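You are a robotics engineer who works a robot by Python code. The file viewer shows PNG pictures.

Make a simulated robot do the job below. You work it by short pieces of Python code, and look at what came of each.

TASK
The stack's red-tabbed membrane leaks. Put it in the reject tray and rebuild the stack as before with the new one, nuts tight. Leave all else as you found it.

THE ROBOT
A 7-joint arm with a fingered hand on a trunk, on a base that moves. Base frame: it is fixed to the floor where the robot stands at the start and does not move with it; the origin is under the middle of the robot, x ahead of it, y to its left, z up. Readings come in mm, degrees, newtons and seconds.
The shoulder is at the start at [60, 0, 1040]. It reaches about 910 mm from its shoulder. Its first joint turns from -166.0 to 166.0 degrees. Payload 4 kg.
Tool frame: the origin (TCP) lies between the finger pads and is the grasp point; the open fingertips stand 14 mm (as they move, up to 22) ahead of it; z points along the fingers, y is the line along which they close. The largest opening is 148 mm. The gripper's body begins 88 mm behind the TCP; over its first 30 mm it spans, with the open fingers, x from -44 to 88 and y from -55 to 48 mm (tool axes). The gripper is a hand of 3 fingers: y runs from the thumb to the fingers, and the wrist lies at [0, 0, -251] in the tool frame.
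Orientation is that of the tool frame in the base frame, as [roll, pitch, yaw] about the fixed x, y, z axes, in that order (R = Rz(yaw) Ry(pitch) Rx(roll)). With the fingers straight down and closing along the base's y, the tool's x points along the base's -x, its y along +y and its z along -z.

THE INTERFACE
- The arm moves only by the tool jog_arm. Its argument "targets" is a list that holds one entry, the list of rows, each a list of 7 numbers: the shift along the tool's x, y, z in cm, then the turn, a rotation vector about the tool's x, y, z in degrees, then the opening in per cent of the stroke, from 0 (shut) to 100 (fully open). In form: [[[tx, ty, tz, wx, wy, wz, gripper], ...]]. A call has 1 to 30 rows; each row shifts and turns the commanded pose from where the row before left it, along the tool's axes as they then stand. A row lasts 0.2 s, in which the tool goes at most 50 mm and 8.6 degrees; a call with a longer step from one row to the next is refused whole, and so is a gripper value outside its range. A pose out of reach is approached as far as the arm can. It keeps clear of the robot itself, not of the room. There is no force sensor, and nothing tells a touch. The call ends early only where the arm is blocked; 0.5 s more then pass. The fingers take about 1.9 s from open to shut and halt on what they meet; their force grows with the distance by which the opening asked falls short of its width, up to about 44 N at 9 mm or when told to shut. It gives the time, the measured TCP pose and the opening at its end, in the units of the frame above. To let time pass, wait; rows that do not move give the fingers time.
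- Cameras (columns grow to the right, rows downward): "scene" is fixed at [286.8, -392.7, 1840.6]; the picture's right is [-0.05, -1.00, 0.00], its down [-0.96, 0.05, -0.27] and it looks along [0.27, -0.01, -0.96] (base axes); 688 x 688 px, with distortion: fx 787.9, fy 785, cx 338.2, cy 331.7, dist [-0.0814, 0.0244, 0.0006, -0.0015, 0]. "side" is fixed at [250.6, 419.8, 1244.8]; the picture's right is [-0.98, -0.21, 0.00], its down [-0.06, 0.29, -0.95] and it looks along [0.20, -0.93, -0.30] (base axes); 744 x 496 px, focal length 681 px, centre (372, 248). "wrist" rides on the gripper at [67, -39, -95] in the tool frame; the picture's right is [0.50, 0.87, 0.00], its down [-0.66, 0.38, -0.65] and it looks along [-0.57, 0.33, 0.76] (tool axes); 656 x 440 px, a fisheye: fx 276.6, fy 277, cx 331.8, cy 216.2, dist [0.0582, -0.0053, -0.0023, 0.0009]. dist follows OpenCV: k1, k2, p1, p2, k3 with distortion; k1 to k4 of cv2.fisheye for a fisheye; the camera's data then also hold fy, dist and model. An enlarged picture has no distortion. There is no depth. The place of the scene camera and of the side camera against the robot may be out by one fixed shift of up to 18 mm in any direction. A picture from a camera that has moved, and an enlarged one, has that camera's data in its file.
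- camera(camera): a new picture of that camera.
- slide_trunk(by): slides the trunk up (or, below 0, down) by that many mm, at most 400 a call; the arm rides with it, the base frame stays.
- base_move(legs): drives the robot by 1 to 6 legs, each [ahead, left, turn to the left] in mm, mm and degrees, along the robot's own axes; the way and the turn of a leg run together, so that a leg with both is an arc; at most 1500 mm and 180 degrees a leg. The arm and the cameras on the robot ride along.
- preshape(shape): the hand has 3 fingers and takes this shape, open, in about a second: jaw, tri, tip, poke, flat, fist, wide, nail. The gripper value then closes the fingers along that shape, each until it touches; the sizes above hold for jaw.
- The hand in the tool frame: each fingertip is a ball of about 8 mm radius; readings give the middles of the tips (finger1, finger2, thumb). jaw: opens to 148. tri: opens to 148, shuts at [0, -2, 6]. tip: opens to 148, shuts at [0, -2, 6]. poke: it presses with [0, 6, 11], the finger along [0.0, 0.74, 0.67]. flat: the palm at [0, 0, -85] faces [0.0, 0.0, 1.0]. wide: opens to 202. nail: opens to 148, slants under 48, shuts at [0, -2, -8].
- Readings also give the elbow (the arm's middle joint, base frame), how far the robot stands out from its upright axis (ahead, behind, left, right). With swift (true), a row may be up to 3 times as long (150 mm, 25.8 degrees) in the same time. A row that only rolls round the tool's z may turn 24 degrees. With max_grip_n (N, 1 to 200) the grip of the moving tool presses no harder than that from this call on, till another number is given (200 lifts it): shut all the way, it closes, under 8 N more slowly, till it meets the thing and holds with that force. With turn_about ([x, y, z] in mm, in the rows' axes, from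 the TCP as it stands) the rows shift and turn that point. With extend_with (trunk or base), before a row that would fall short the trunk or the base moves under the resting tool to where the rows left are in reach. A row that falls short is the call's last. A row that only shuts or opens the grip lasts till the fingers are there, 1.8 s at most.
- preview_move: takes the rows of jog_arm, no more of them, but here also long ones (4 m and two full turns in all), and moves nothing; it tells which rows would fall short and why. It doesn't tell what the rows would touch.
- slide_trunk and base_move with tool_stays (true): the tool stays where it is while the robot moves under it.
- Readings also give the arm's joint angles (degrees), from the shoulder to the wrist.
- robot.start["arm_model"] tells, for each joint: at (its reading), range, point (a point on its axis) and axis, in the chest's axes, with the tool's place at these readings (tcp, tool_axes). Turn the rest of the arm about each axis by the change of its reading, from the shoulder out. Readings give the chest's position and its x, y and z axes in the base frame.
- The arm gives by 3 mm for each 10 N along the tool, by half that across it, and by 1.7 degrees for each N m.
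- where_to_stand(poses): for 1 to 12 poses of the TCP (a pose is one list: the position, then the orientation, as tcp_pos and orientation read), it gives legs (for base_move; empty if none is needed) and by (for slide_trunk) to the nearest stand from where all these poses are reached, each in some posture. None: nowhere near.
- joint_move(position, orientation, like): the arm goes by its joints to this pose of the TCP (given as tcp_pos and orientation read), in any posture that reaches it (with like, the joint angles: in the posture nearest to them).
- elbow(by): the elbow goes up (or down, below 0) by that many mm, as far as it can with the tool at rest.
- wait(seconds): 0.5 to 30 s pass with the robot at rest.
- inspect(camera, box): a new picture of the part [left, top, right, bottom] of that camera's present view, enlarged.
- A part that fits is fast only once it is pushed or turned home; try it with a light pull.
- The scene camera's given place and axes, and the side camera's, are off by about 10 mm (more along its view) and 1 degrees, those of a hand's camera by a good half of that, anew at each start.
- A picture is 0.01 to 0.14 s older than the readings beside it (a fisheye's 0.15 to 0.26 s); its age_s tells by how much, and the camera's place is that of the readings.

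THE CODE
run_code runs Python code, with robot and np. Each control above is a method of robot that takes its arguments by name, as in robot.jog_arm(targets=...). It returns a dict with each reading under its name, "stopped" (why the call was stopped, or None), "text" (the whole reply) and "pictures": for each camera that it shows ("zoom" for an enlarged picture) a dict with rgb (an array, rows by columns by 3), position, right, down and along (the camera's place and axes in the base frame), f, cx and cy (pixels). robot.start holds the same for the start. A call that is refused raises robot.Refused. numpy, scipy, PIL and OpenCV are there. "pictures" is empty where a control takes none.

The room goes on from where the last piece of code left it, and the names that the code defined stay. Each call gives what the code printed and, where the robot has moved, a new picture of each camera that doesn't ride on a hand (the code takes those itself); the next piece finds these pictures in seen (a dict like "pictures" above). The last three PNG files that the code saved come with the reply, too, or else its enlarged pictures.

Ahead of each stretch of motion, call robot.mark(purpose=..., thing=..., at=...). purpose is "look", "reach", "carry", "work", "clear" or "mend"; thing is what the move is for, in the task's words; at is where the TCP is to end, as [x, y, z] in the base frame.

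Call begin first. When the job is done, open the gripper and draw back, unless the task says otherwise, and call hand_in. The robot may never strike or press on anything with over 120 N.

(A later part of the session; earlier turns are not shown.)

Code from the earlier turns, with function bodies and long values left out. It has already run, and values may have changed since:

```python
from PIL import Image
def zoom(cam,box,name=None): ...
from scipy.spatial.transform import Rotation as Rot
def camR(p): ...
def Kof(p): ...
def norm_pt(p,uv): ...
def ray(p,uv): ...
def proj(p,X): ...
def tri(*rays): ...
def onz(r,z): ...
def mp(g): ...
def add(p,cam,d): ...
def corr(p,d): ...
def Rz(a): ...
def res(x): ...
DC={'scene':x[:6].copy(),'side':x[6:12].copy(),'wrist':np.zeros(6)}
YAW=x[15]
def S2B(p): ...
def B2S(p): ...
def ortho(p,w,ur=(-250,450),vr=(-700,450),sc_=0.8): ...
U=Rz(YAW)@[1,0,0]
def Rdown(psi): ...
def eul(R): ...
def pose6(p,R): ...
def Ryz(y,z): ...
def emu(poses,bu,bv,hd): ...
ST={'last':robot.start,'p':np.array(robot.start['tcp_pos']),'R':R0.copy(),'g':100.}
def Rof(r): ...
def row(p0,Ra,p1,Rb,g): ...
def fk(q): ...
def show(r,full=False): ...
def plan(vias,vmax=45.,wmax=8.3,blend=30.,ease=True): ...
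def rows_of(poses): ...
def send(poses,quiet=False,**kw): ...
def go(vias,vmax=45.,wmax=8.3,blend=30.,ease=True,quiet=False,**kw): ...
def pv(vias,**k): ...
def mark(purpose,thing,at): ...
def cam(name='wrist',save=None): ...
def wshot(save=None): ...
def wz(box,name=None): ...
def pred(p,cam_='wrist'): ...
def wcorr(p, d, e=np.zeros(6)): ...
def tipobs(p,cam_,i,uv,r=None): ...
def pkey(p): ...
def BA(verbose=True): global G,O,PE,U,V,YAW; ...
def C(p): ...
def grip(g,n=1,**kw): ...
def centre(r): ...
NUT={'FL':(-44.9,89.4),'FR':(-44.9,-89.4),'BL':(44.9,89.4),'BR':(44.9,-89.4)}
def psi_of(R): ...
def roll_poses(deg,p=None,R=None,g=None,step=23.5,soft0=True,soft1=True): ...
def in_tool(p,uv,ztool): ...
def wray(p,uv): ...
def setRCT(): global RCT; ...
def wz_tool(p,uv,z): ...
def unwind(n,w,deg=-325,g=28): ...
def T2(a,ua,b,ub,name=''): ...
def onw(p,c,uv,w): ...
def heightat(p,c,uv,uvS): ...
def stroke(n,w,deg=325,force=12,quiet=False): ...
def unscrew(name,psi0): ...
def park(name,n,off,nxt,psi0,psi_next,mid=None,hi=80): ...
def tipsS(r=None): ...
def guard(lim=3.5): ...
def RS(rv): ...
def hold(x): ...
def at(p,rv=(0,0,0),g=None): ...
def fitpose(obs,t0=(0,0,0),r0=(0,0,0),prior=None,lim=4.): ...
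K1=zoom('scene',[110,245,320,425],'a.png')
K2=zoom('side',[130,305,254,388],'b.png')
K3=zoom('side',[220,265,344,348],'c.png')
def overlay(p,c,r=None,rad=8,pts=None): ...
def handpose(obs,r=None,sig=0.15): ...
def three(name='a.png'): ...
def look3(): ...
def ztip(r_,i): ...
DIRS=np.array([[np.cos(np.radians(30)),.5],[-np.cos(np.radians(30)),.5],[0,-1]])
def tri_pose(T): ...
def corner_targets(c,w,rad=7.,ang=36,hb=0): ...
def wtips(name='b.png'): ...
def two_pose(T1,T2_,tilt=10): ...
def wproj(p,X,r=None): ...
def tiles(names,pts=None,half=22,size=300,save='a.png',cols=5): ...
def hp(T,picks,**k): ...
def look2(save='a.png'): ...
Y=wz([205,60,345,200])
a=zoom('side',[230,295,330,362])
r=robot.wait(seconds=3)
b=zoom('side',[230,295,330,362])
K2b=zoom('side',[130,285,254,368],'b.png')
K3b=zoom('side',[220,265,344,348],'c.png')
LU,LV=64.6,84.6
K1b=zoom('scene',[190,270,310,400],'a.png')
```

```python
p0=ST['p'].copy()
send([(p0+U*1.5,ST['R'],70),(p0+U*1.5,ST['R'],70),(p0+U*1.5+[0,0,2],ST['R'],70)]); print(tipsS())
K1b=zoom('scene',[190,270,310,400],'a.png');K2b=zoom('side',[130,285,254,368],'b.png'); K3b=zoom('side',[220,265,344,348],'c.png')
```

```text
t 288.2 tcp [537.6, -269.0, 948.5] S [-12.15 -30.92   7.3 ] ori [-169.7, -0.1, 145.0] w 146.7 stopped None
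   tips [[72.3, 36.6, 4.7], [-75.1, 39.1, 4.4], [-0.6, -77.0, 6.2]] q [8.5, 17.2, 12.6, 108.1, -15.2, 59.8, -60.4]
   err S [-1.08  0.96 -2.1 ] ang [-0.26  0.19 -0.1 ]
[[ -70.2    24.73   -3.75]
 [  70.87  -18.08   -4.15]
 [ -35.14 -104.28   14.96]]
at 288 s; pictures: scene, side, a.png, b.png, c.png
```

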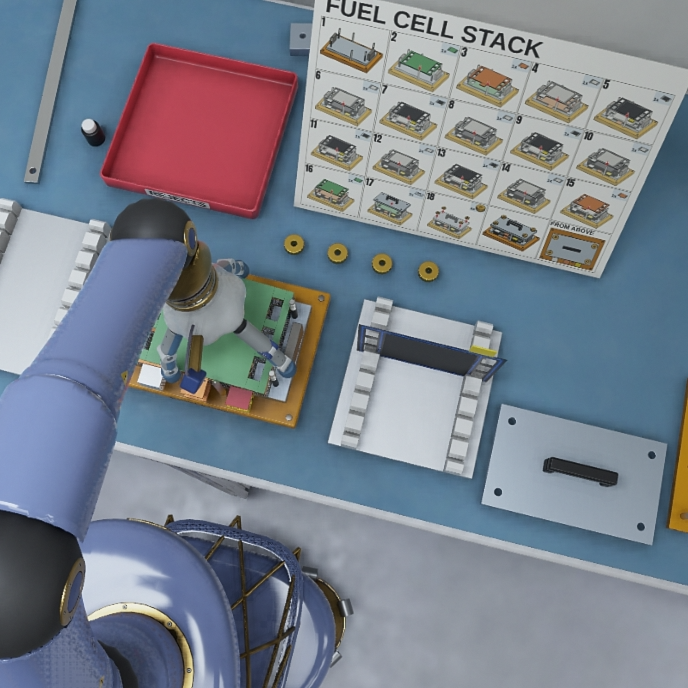

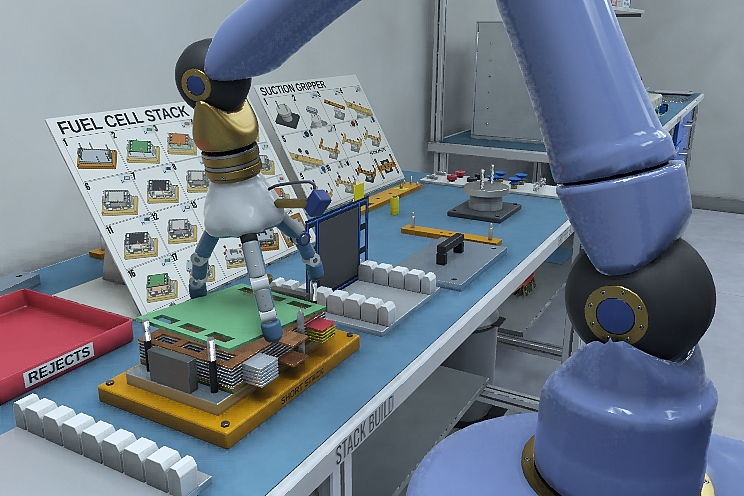

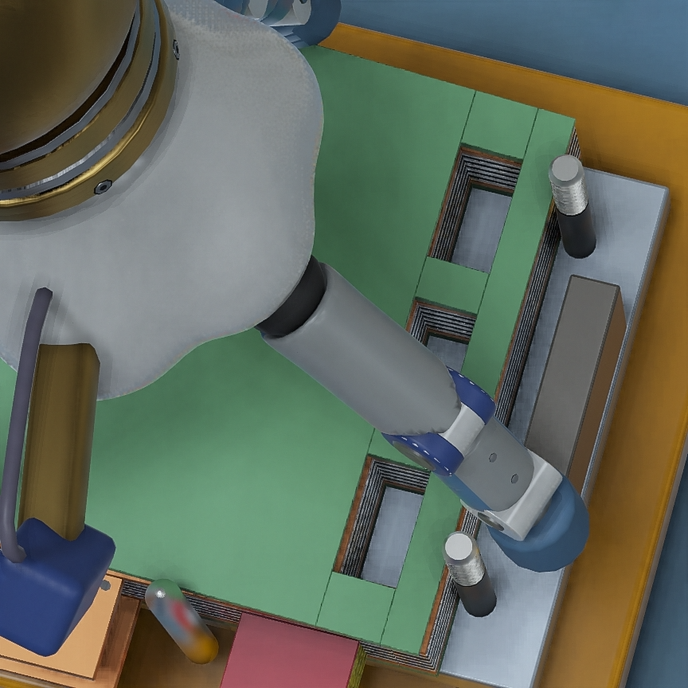

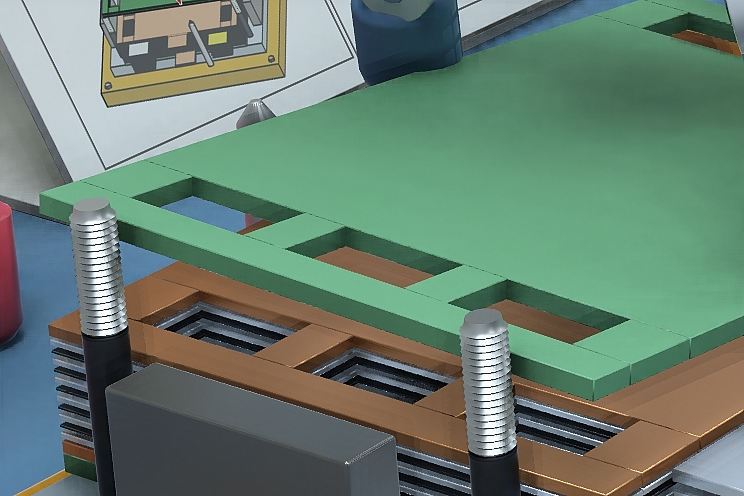

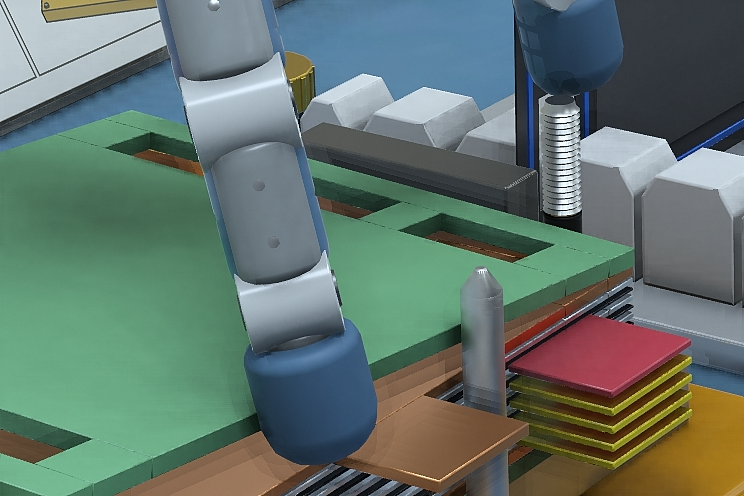

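```python
def pinch_pose(Tf,Tb,tilt=13):
    """thumb in front, finger2 behind, finger1 free on the left; tips' middles in the stack frame"""
    Tf=np.array(Tf,float);Tb=np.array(Tb,float); e=Tb-Tf; L=np.linalg.norm(e); e/=L; r_=L/np.sqrt(3)
    d0=np.cross([0,0,1.],e); d0/=np.linalg.norm(d0); up=np.cross(e,d0); a=np.radians(tilt)
    d=d0*np.cos(a)+up*np.sin(a); z=-np.cross(e,d)
    et=np.r_[DIRS[1]-DIRS[2],0]; et/=np.linalg.norm(et); dt=np.r_[DIRS[0],0]; zt=np.array([0,0,1.])
    R=np.c_[e,d,z]@np.c_[et,dt,zt].T
    assert np.linalg.det(R)>0.99
    return (Tf+Tb)/2+0.5*r_*d-ztip(r_,0)*z, Rz(YAW)@R, r_
p_,R_,r_=pinch_pose((-72.6,25.5,-13.5),(72.6,-4,-13.5)); print(p_,eul(R_),r_)
for rr_ in (96,r_,80,60,45,26,14):
    zz=ztip(rr_,0) if rr_>80 else 6
    print(rr_,[np.round(p_+Rz(YAW).T@R_@np.r_[DIRS[i]*rr_,zz],1) for i in range(3)])
mark('mend','green insulator plate (it see-saws; regrip with a stop finger)',S2B(p_))
p0=ST['p'].copy()
go([(p0-[0,0,11.5]-U*0.7,None,None)],vmax=4,quiet=True)
grip(88,1,quiet=True)
pc=B2S(ST['p'])
v=[(S2B(pc+[0,0,42]),None,None),(C(p_+[0,0,46]),R_,None),(C(p_+[0,0,14]),R_,None)]
print(pv(v))
ps=plan(v,vmax=22,blend=12); ps=[(a,b,88 if i<4 else 84) for i,(a,b,c) in enumerate(ps)]
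send(ps); print(tipsS())
wshot('b.png'); zoom('side',[130,245,340,385],'c.png')
T=tiles(['pinF','pinB','sFL','sBL','boltFL','sFR','sBR'],cols=5)
```

```text
[ 8.22 51.2  -2.13] [173.41525760345473, -11.233818923713187, 92.02154980105686] 85.5439263380711
96 [array([ 26.7, 142.3,  22.1]), array([ 80.3, -11.8, -10.3]), array([-82.7,  21.3, -10.3])]
85.5439263380711 [array([ 24.9, 133.3,  15.4]), array([ 72.6,  -4. , -13.5]), array([-72.6,  25.5, -13.5])]
80 [array([ 24. , 128.9,  10. ]), array([ 68.6,   0.5, -17. ]), array([-67.2,  28.1, -17. ])]
60 [array([ 20.1, 109.8,   5.5]), array([ 53.6,  13.5, -14.7]), array([-48.3,  34.2, -14.7])]
45 [array([17.2, 95.5,  2.1]), array([ 42.3,  23.3, -13. ]), array([-34.1,  38.8, -13. ])]
26 [array([13.5, 77.3, -2.1]), array([ 28. ,  35.6, -10.9]), array([-16.1,  44.6, -10.9])]
14 [array([11.2, 65.9, -4.8]), array([19. , 43.4, -9.5]), array([-4.8, 48.2, -9.5])]
every row is in reach
fingertips at the last pose, as now bent (base frame): [[627.0, -114.0, 978.0], [633.0, -279.0, 946.0], [485.0, -198.0, 945.0]]
t 293.5 tcp [580.8, -196.9, 952.4] S [ 7.88 50.71 11.2 ] ori [173.5, -11.3, 92.1] w 169.4 stopped None
   tips [[81.0, 45.6, -1.1], [-80.7, 45.4, -1.5], [-0.1, -93.4, -1.2]] q [8.4, 16.2, 10.2, 109.0, 12.2, 52.7, -24.4]
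   err S [-1.34 -0.49 -2.08] ang [0.04 0.1  0.1 ]
[[ 24.76 139.43  33.2 ]
 [ 76.81 -10.42   1.89]
 [-80.44  21.72   1.98]]
pinF [168. 151.]
pinB [449. 150.]
sFL [754. 158.]
sBL [1048.  152.]
sFR [1368.  140.]
sBR [158. 442.]
at 294 s; pictures: scene, side, b.png, c.png, a.png
```

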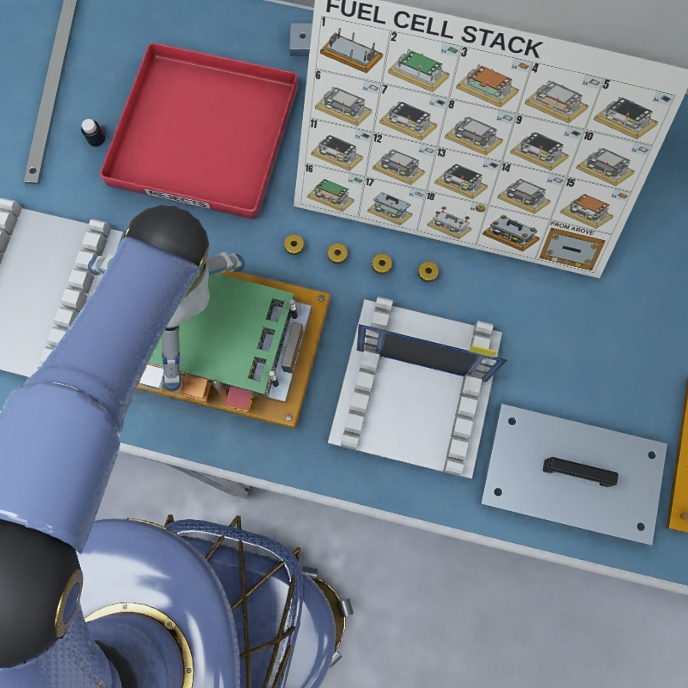

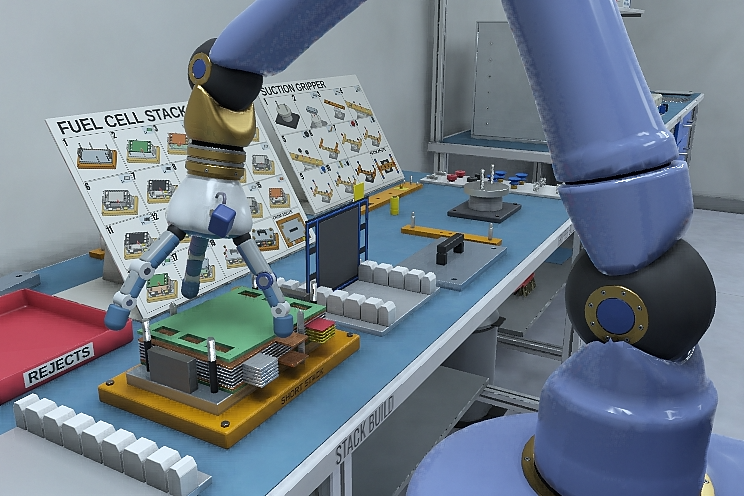

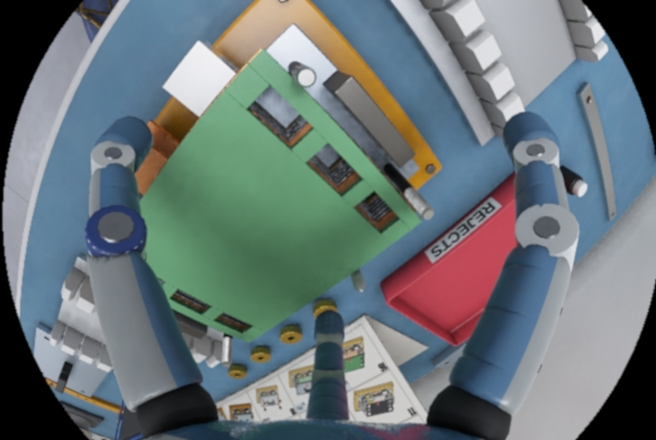

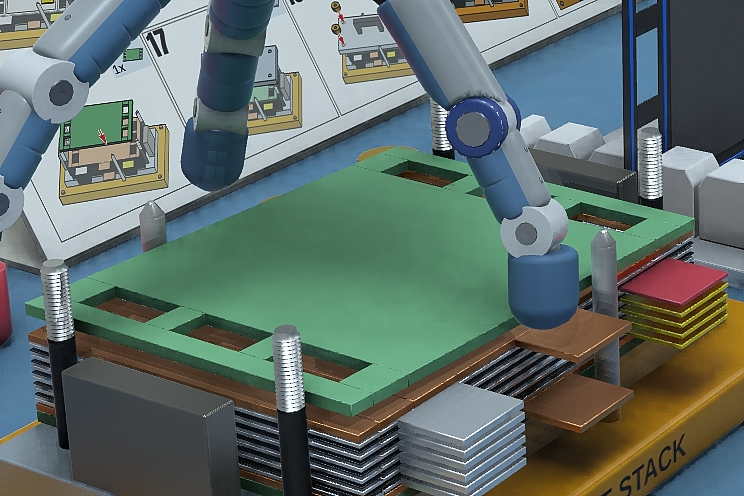

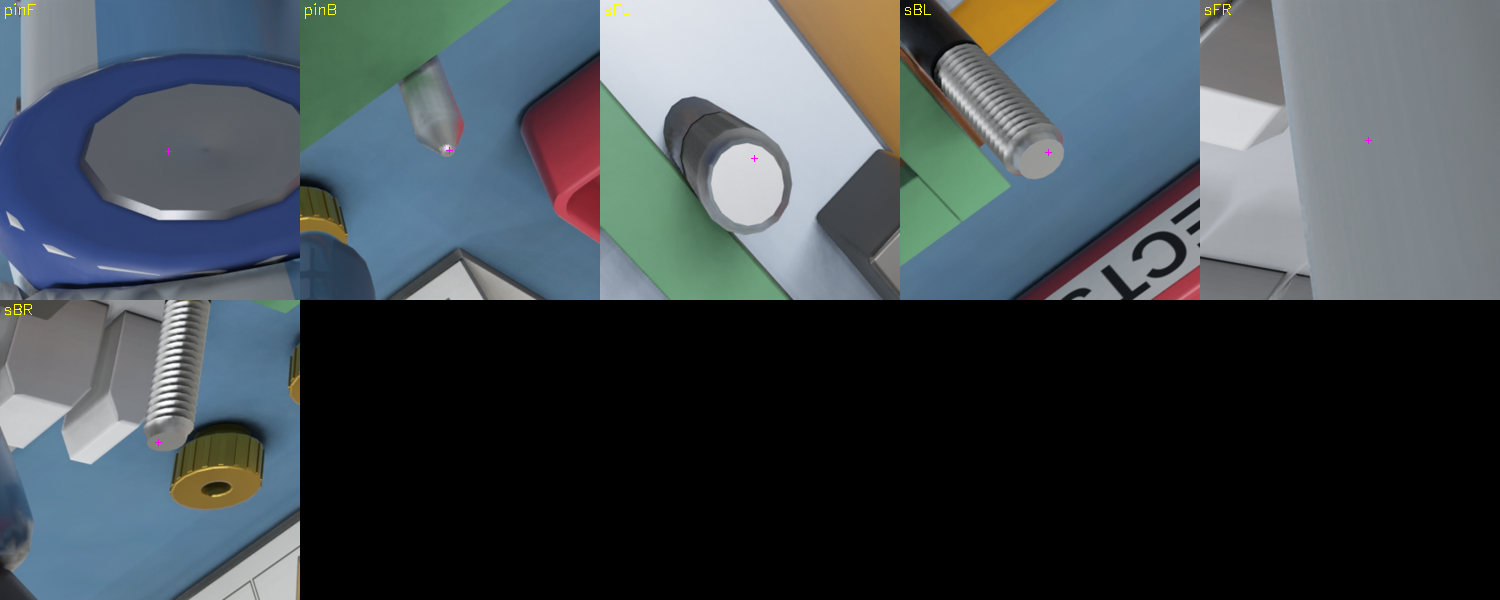

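```python
xh=hp(T,dict(pinB=(447,151),sFL=(748,185),sBL=(1040,158),sBR=(163,441)))
def views():
    return zoom('scene',[190,270,310,400],'a.png'),zoom('side',[130,295,254,378],'b.png'),zoom('side',[220,265,344,348],'c.png')
K1b,K2b,K3b=views()
```

```text
hand S [ 6.56 52.12 12.4 ] rot [ 0.03 -0.01 -0.15] minus cmd [-2.65  0.92 -0.87] res px [-1.    1.5   0.96 -0.88 -0.9   0.52  0.35 -0.58]
at 294 s; pictures: a.png, b.png, c.png
```

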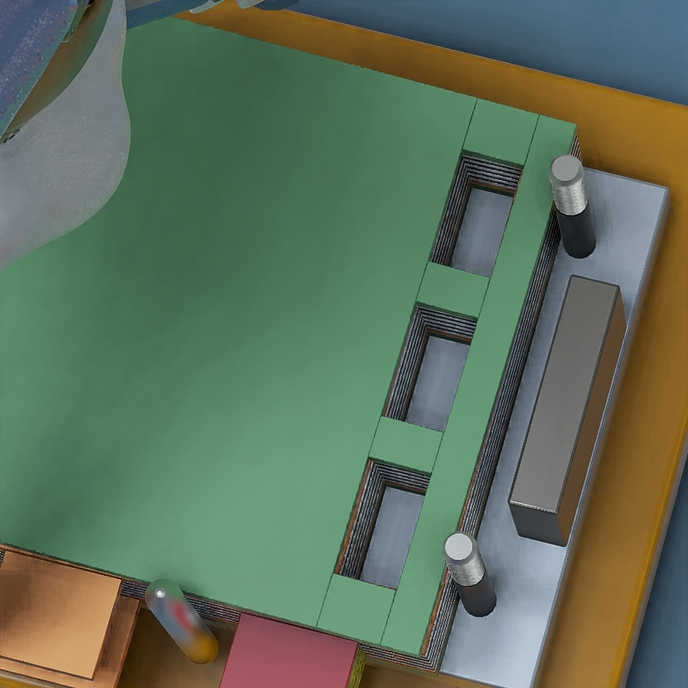

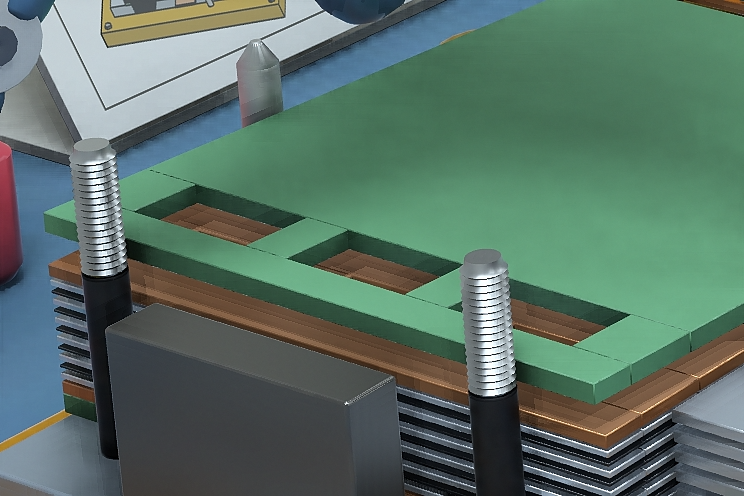

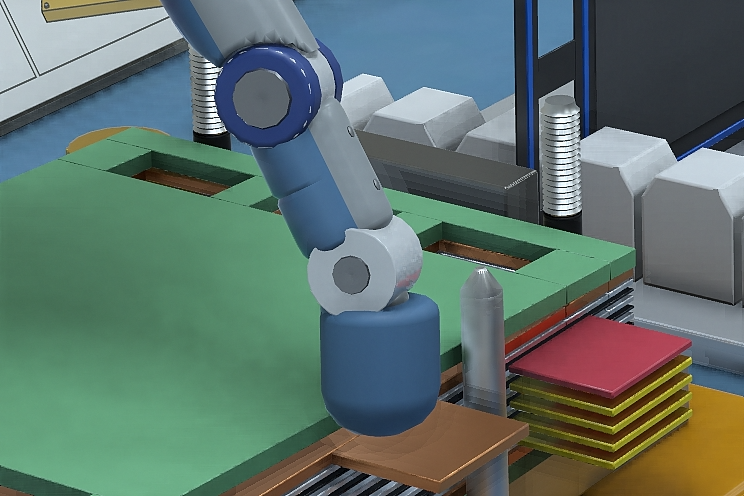

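```python
def layerfit(BL,FL,BR,FR,sBR,sFR,w=-13):
    ob=[(K2b,'side',(LU,LV,0),BL),(K2b,'side',(-LU,LV,0),FL),(K3b,'side',(LU,-LV,0),BR),(K3b,'side',(-LU,-LV,0),FR),(K1b,'scene',(LU,-LV,0),sBR),(K1b,'scene',(-LU,-LV,0),sFR)]
    return fitpose([o for o in ob if o[3] is not None],t0=(0,0,w))
x=layerfit((45,212),(593,385),(128,127),(635,247),(575,124),(421,655))
Rb=Rot.from_rotvec(np.radians(x[3:])).as_matrix()
for m in ((-LU,26,0),(LU,-2,0),(-45,LV,-4),(45,LV,-4),(-45,-LV,-4),(45,-LV,-4),(-LU,-26.8,0),(LU,26.8,0)): print(m,x[:3]+Rb@m)
print('sleeve top',heightat(K2b,'side',(492,394),NUT['FL']))
for uv in ((468,400),(519,400),(465,340),(513,340)): print(heightat(K2b,'side',uv,NUT['FL']))
```

```text
pose [ -0.06   0.08 -10.56   1.8   -0.15  -0.72] rms px 1.4709232771515763
(-64.6, 26, 0) [-64.33  26.88  -9.9 ]
(64.6, -2, 0) [ 64.51  -2.74 -10.48]
(-45, 84.6, -4) [-43.98  85.33 -12.  ]
(45, 84.6, -4) [ 46.01  84.19 -11.79]
(-45, -84.6, -4) [-46.11 -83.77 -17.33]
(45, -84.6, -4) [ 43.88 -84.92 -17.12]
(-64.6, -26.8, 0) [-64.99 -25.89 -11.56]
(64.6, 26.8, 0) [64.87 26.05 -9.57]
sleeve top [-44.71  89.58 -12.81]
[-41.92  92.32 -13.4 ]
[-47.8   86.64 -14.44]
[-42.11  92.13  -2.47]
[-47.62  86.81  -3.4 ]
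at 294 s; pictures: none, as the robot has not moved
```

```python
BIAS=np.array([-2.5,0.7,-1.0])
p_,R_,r_=pinch_pose((-72.3,25.5,-11.2),(72.5,-4,-11.7),tilt=14)
go([(C(p_),R_,None)],vmax=6); guard(4.5); print(tipsS())
r=grip(6,2,max_grip_n=8); print(tipsS())
def look2(save='a.png'):
    t=tipsS(); ims=[]
    for i in (2,1,0):
        uv=proj(corr(robot.start['pictures']['side'],DC['side']),S2B(t[i]))[0]
        q=zoom('side',[int(uv[0]-31),int(uv[1]-25),int(uv[0]+31),int(uv[1]+25)]); ims.append(overlay(q,'side')[:,100:644])
    Image.fromarray(np.hstack(ims)).save(save)
look2(); wshot('b.png'); zoom('side',[130,275,340,415],'c.png')
```

```text
t 294.6 tcp [582.4, -197.6, 941.5] S [ 9.61 50.51  0.3 ] ori [173.5, -11.7, 92.1] w 169.4 stopped None
   tips [[81.0, 45.6, -1.1], [-80.7, 45.4, -1.5], [-0.1, -93.4, -1.2]] q [9.0, 17.6, 10.4, 109.5, 13.1, 51.3, -25.8]
   err S [-1.2   0.36 -1.41] ang [-0.61  0.24  0.13]
[[ 26.55 139.09  22.85]
 [ 78.53 -10.56  -9.58]
 [-78.73  21.59  -8.91]]
t 295.9 tcp [582.8, -197.8, 941.7] S [10.05 50.44  0.5 ] ori [173.3, -11.9, 92.0] w 133.7 stopped None
   tips [[45.9, 27.2, 6.0], [-74.5, 42.3, 2.7], [-0.3, -89.8, 0.9]] q [9.0, 17.7, 10.3, 109.4, 13.0, 51.3, -25.7]
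   err S [-0.76  0.29 -1.21] ang [-0.35  0.12 -0.01]
[[ 21.32 102.5    7.24]
 [ 74.1   -4.99 -12.66]
 [-74.78  23.16 -10.69]]
at 297 s; pictures: scene, side, a.png, b.png, c.png
```

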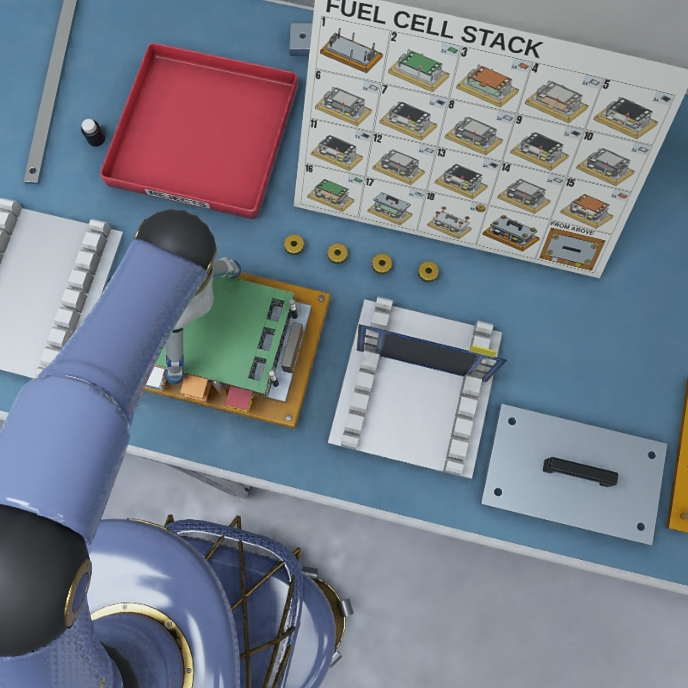

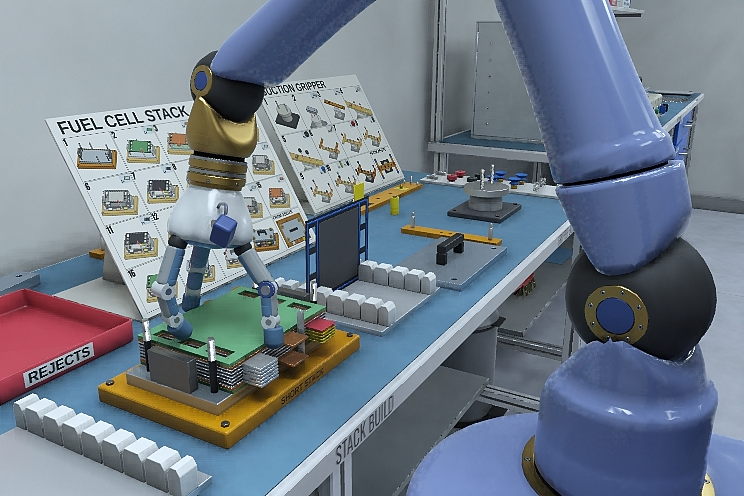

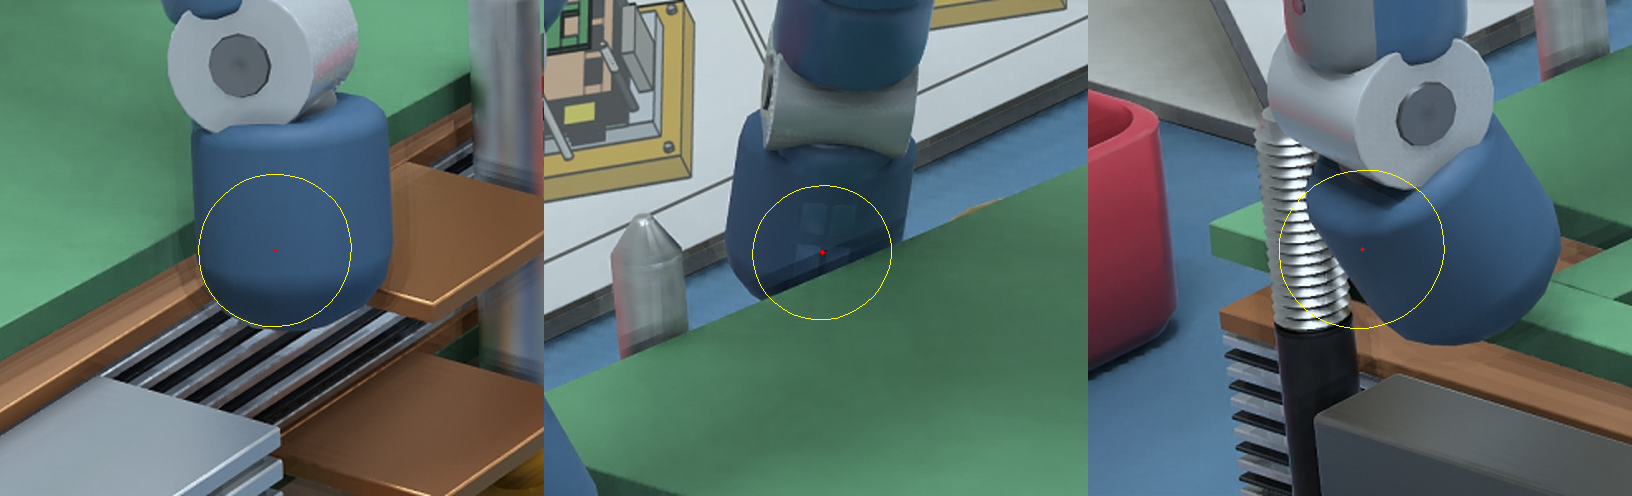

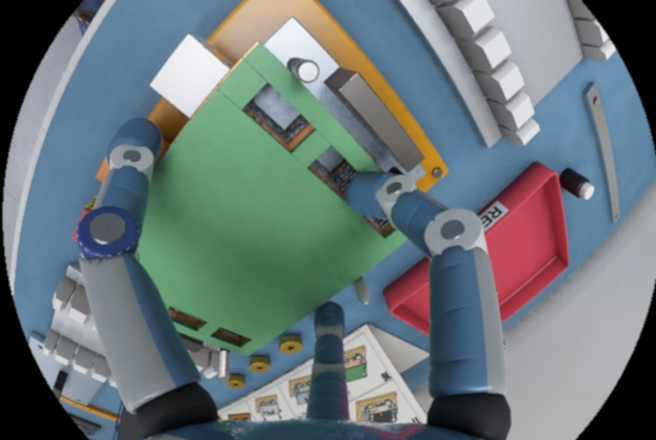

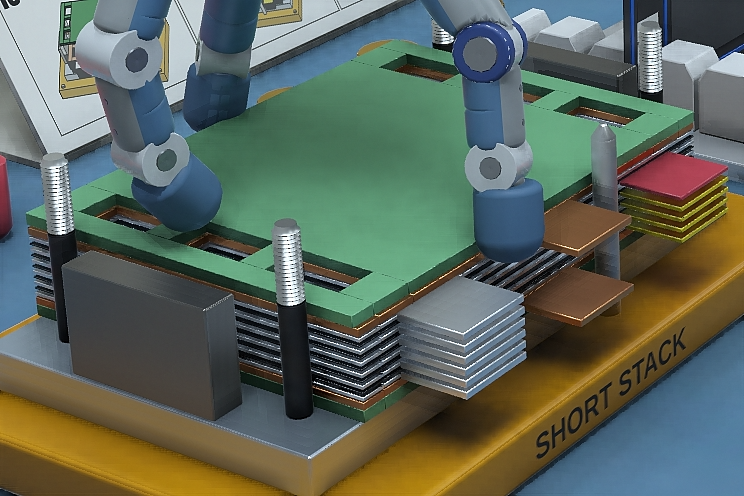

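```python
def wait(s=1.0):
    r=robot.wait(seconds=s); ST['last']=r; show(r); print(tipsS()); return r
wait(1.0); look2(); wshot('b.png'); zoom('side',[130,275,340,415],'c.png')
```

```text
t 298.1 tcp [580.9, -198.4, 943.1] S [ 8.41 49.3   1.9 ] ori [173.8, -12.0, 91.7] w 99.6 stopped None
   tips [[12.3, 7.5, 3.6], [-71.5, 42.7, 5.4], [-0.3, -78.9, 4.2]] q [9.1, 17.7, 10.3, 109.1, 13.1, 52.2, -25.6]
[[ 11.77  63.77   1.75]
 [ 71.68  -2.84 -13.71]
 [-66.15  26.34 -10.58]]
at 298 s; pictures: scene, side, a.png, b.png, c.png
```

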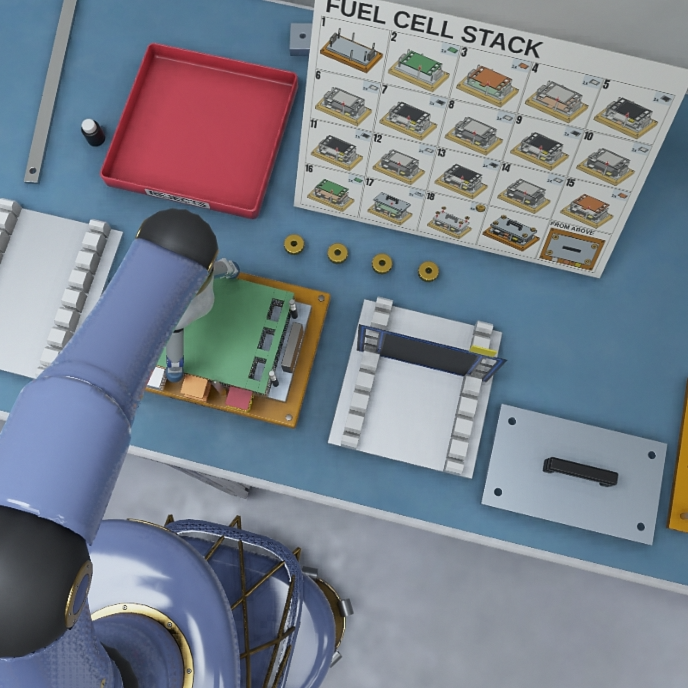

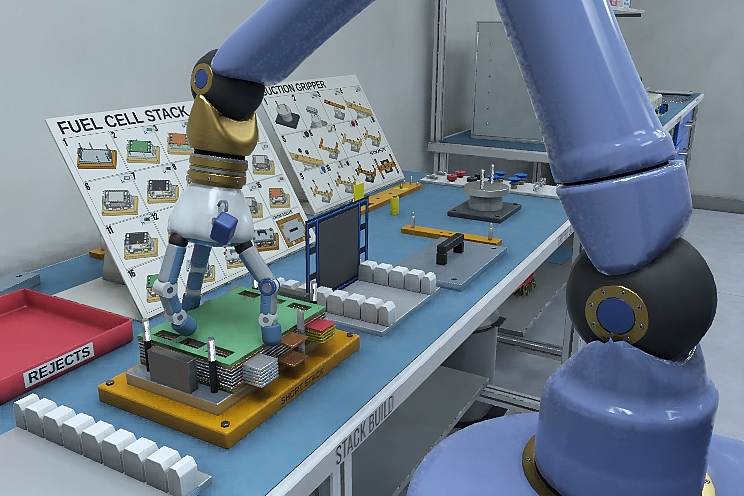

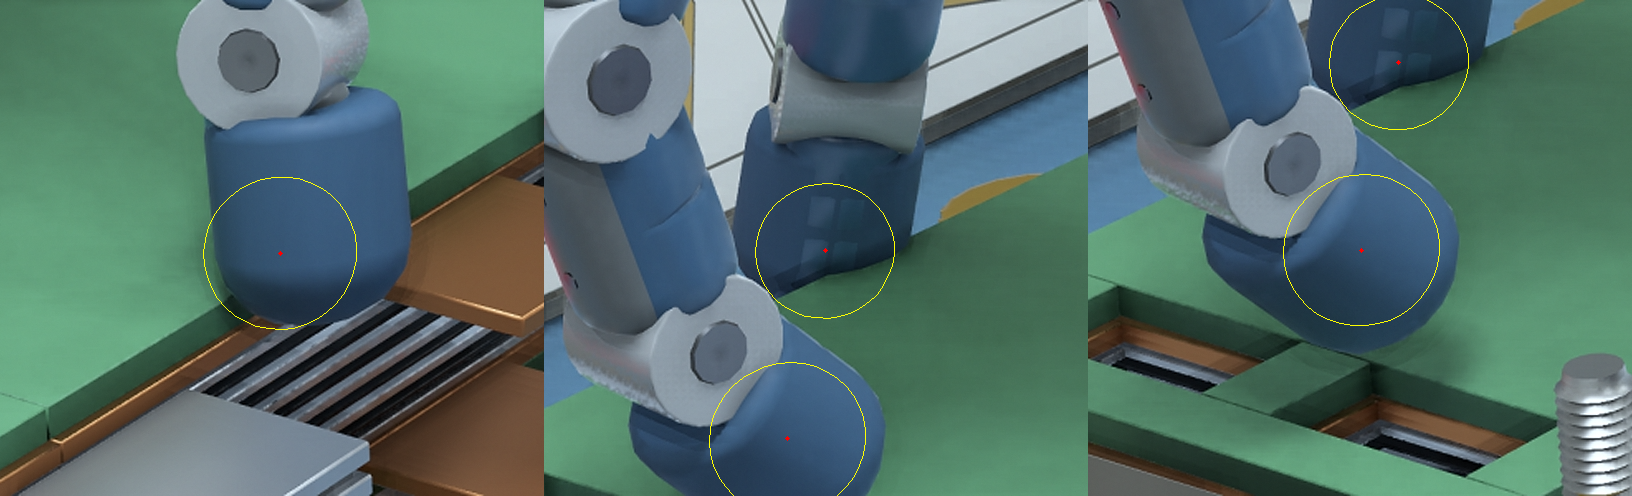

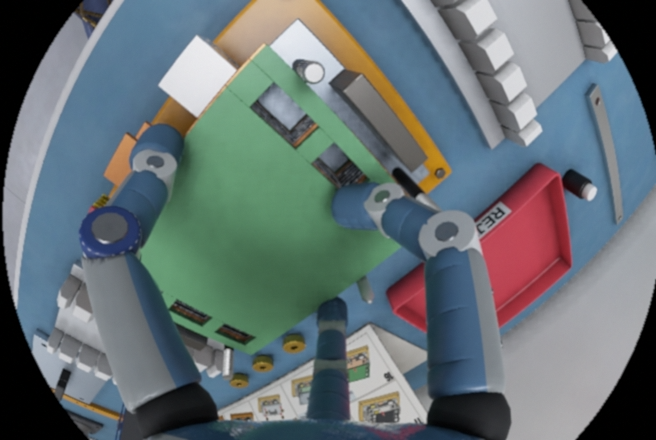

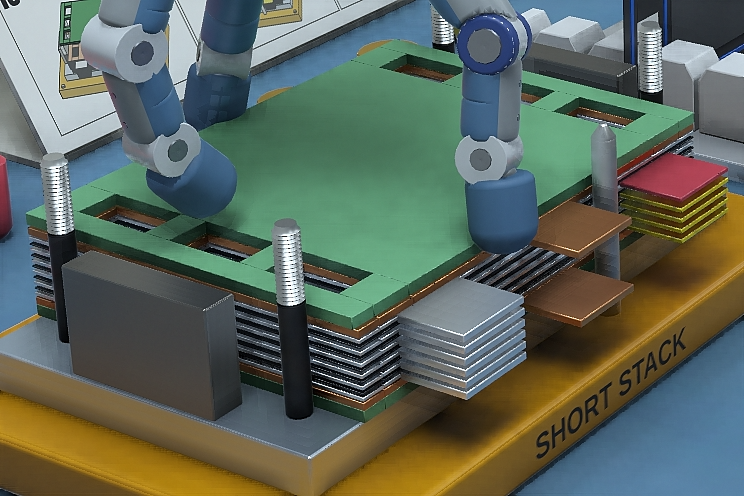

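```python
p_,R_,r_=pinch_pose((-72.3,27,-14.2),(72.7,-4,-14.0),tilt=11)
grip(84,1,quiet=True); wait(0.8)
go([(C(p_),R_,None)],vmax=4,wmax=2); guard(4.5); print(tipsS())
r=grip(6,1,max_grip_n=8); wait(1.6)
look2(); wshot('b.png'); zoom('side',[130,275,340,415],'c.png')
```

```text
t 302.2 tcp [583.4, -197.7, 941.4] S [10.6  50.71  0.2 ] ori [173.1, -12.2, 91.8] w 167.8 stopped None
   tips [[79.8, 46.1, 0.5], [-79.8, 46.4, -1.2], [0.5, -92.9, 0.0]] q [9.4, 17.6, 10.5, 109.6, 13.7, 51.0, -26.3]
[[ 28.97 138.35  21.99]
 [ 79.81  -9.51 -10.05]
 [-77.56  23.46 -10.61]]
t 303.3 tcp [584.8, -196.8, 935.8] S [11.67 51.98 -5.4 ] ori [174.5, -9.2, 91.2] w 167.8 stopped None
   tips [[79.8, 46.1, 0.5], [-79.8, 46.4, -1.2], [0.5, -92.9, 0.0]] q [6.5, 18.1, 9.6, 109.4, 9.7, 50.4, -21.5]
   err S [ 0.27  0.42 -2.21] ang [-0.3   0.03 -0.04]
[[ 30.68 140.61  11.23]
 [ 80.47  -9.15 -12.59]
 [-76.71  24.7  -14.11]]
t 304.4 tcp [584.8, -196.8, 935.8] S [11.67 51.98 -5.4 ] ori [174.5, -9.2, 91.2] w 137.9 stopped None
   tips [[51.9, 29.6, 6.0], [-73.5, 43.4, 4.5], [0.2, -89.0, 2.5]] q [6.5, 18.0, 9.6, 109.4, 9.6, 50.3, -21.5]
   err S [ 0.27  0.42 -2.21] ang [-0.3   0.03 -0.04]
t 306.1 tcp [582.7, -196.3, 937.1] S [ 9.52 51.84 -4.1 ] ori [174.8, -9.3, 91.3] w 109.6 stopped None
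   tips [[27.1, 15.9, 5.8], [-71.4, 42.8, 5.5], [-0.4, -81.6, 4.3]] q [6.4, 18.0, 9.6, 109.3, 9.5, 50.7, -21.3]
[[ 16.35  83.05  -4.  ]
 [ 72.63  -1.12 -17.22]
 [-67.68  27.67 -15.69]]
at 306 s; pictures: scene, side, a.png, b.png, c.png
```

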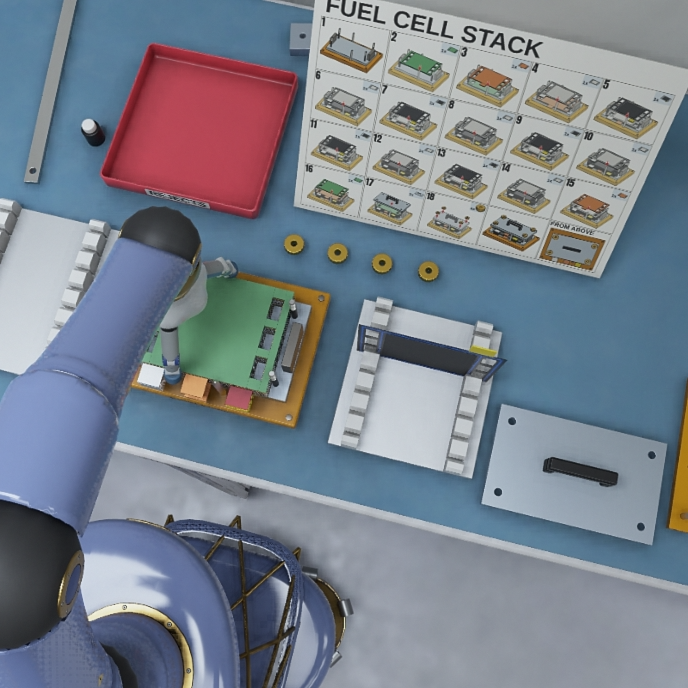

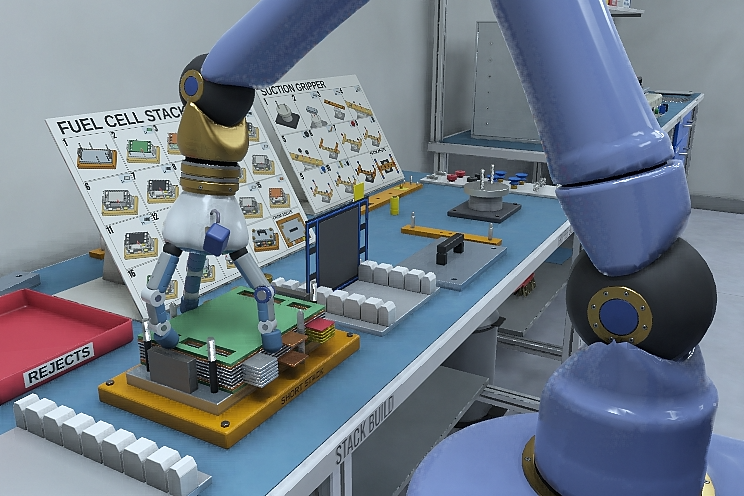

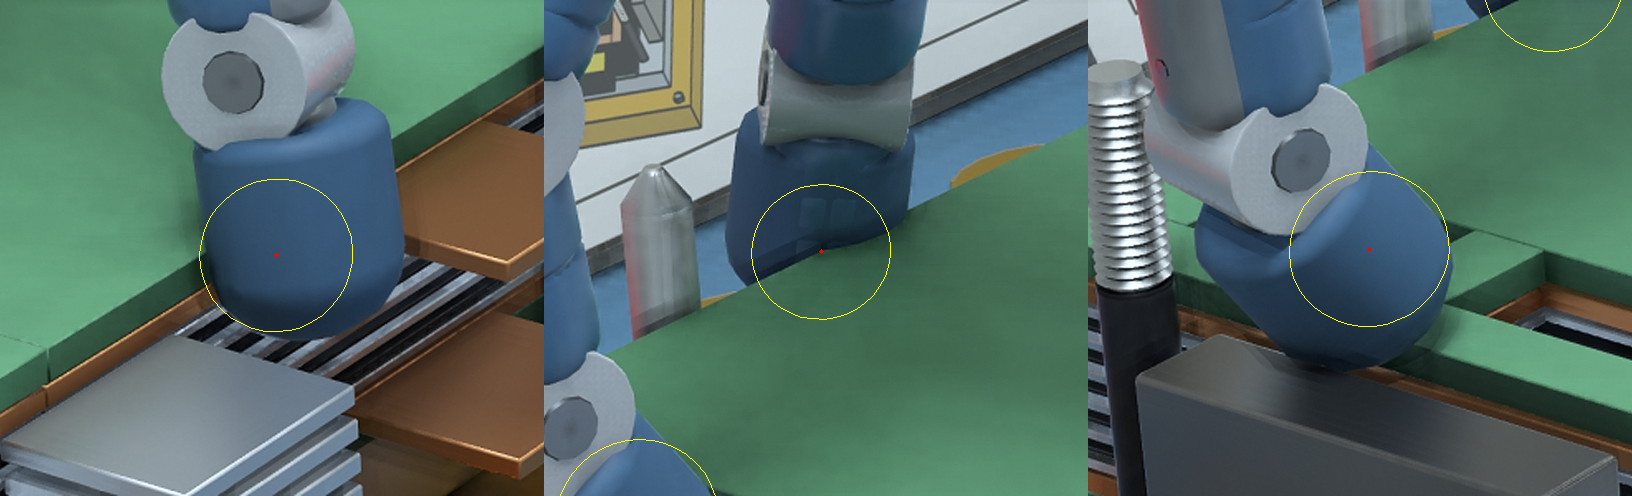

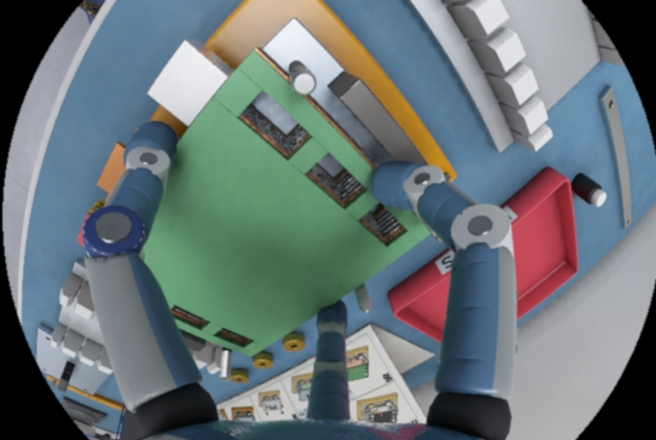

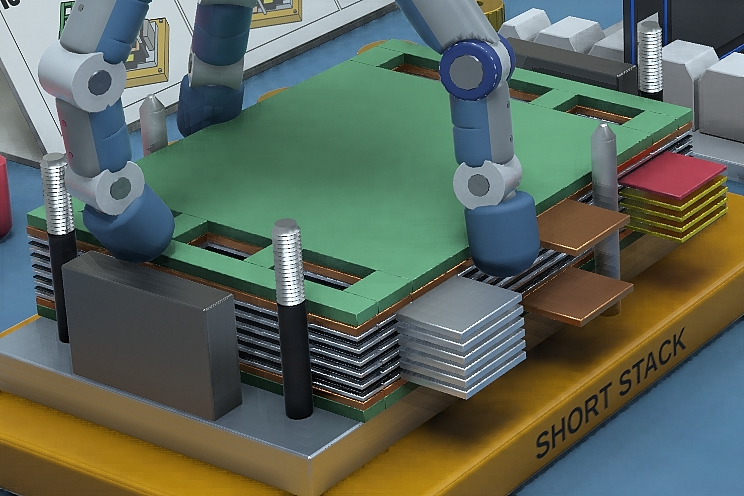

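```python
mark('carry','green insulator plate (to the empty rack)',S2B([70,310,-35]))
p0=ST['p'].copy()
send([(p0-U*1.5,ST['R'],6),(p0-U*3+[0,0,1],ST['R'],6),(p0-U*3+[0,0,3],ST['R'],6),(p0-U*3+[0,0,5],ST['R'],6),(p0-U*3+[0,0,6],ST['R'],6)]); print(tipsS())
K1b,K2b,K3b=views()
```

```text
t 307.5 tcp [581.8, -195.4, 941.2] S [ 8.39 52.44 -0.  ] ori [174.6, -9.4, 91.7] w 112.1 stopped None
   tips [[25.7, 18.2, 6.6], [-70.9, 44.6, 4.0], [-0.3, -80.6, 4.5]] q [6.6, 17.1, 9.7, 109.5, 9.9, 51.3, -21.9]
   err S [-0.01  0.87 -2.81] ang [-0.14  0.18  0.47]
[[ 17.68  83.23  -0.6 ]
 [ 73.37   0.66 -11.37]
 [-67.69  28.24 -11.96]]
at 307 s; pictures: scene, side, a.png, b.png, c.png
```

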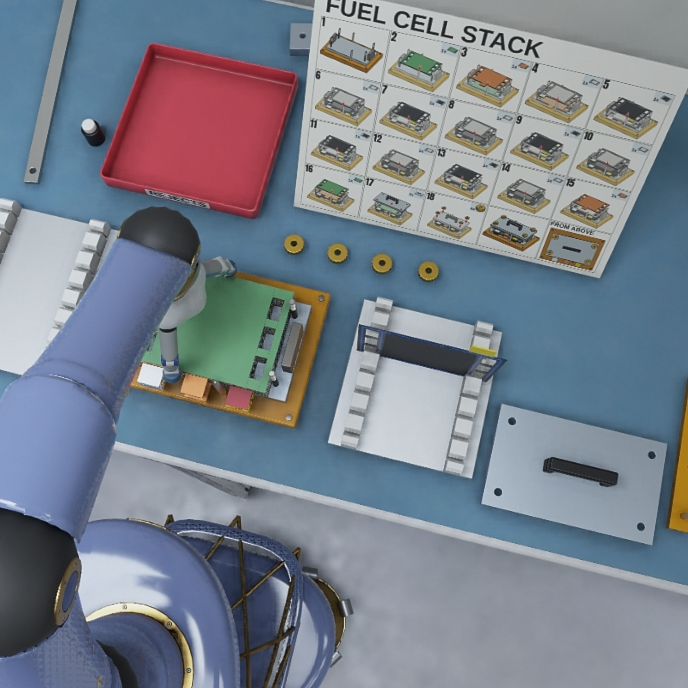

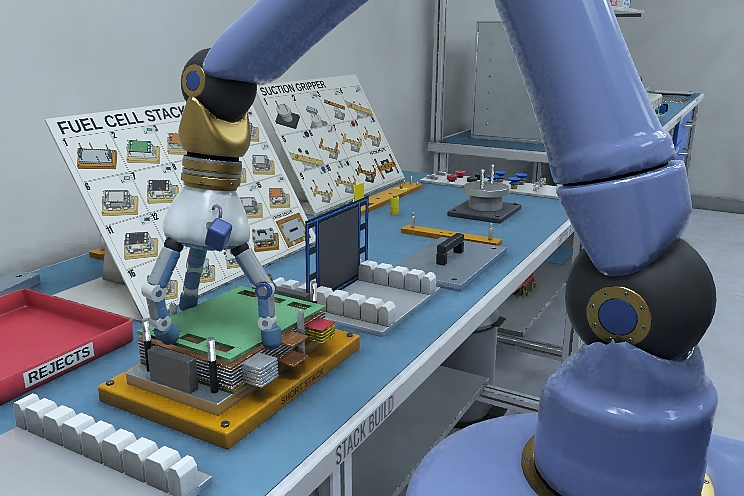

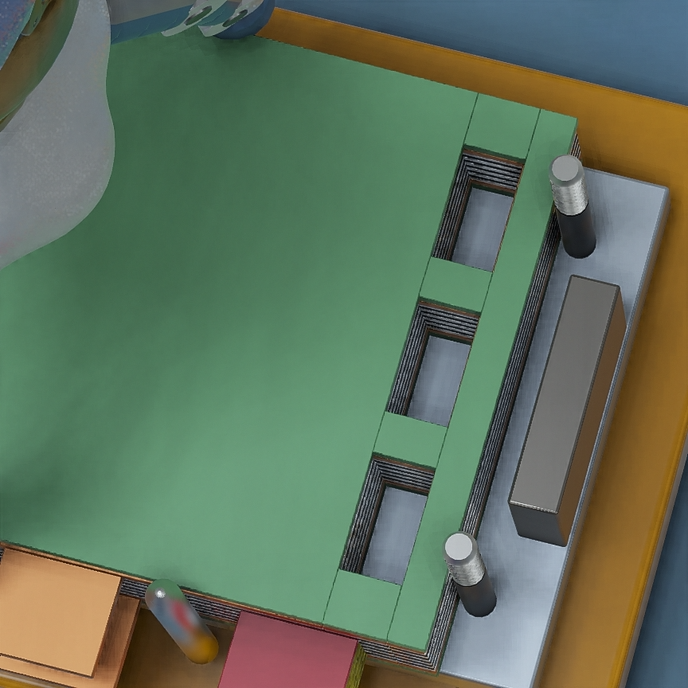

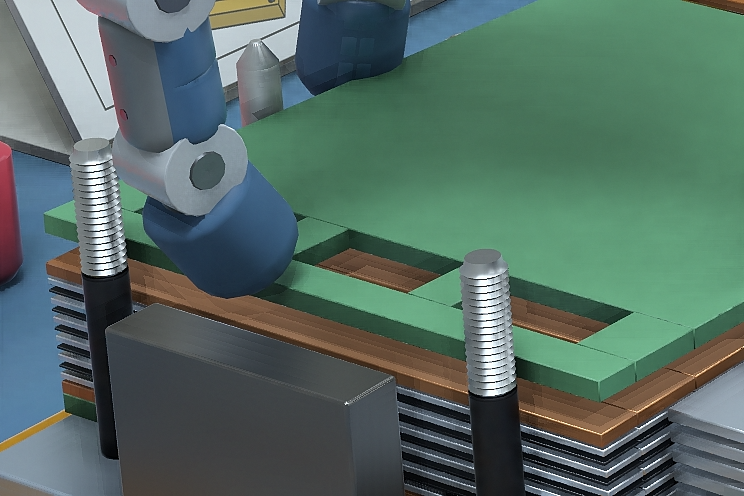

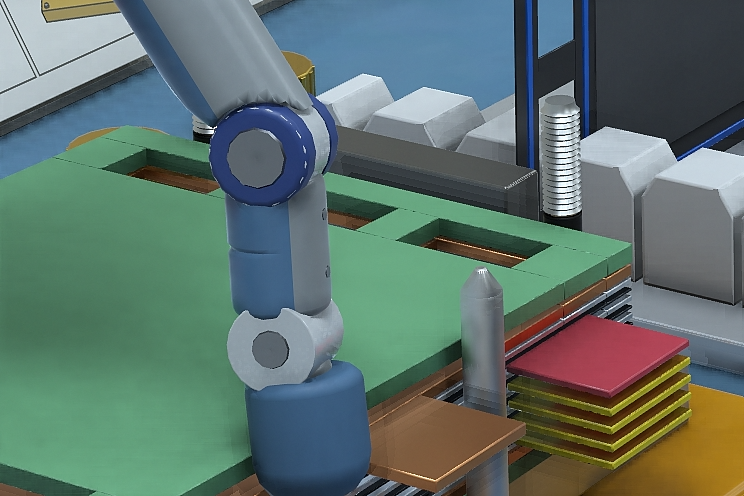

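```python
x=layerfit((45,212),(599,381),(122,126),(630,243),(576,118),(426,649))
print(tipsS())
K1b,K2b,K3b=views()
```

```text
pose [  0.55  -0.27 -10.38   1.85  -0.06  -0.13] rms px 1.2770919357914332
[[ 17.68  83.23  -0.6 ]
 [ 73.37   0.66 -11.37]
 [-67.69  28.24 -11.96]]
at 307 s; pictures: a.png, b.png, c.png
```

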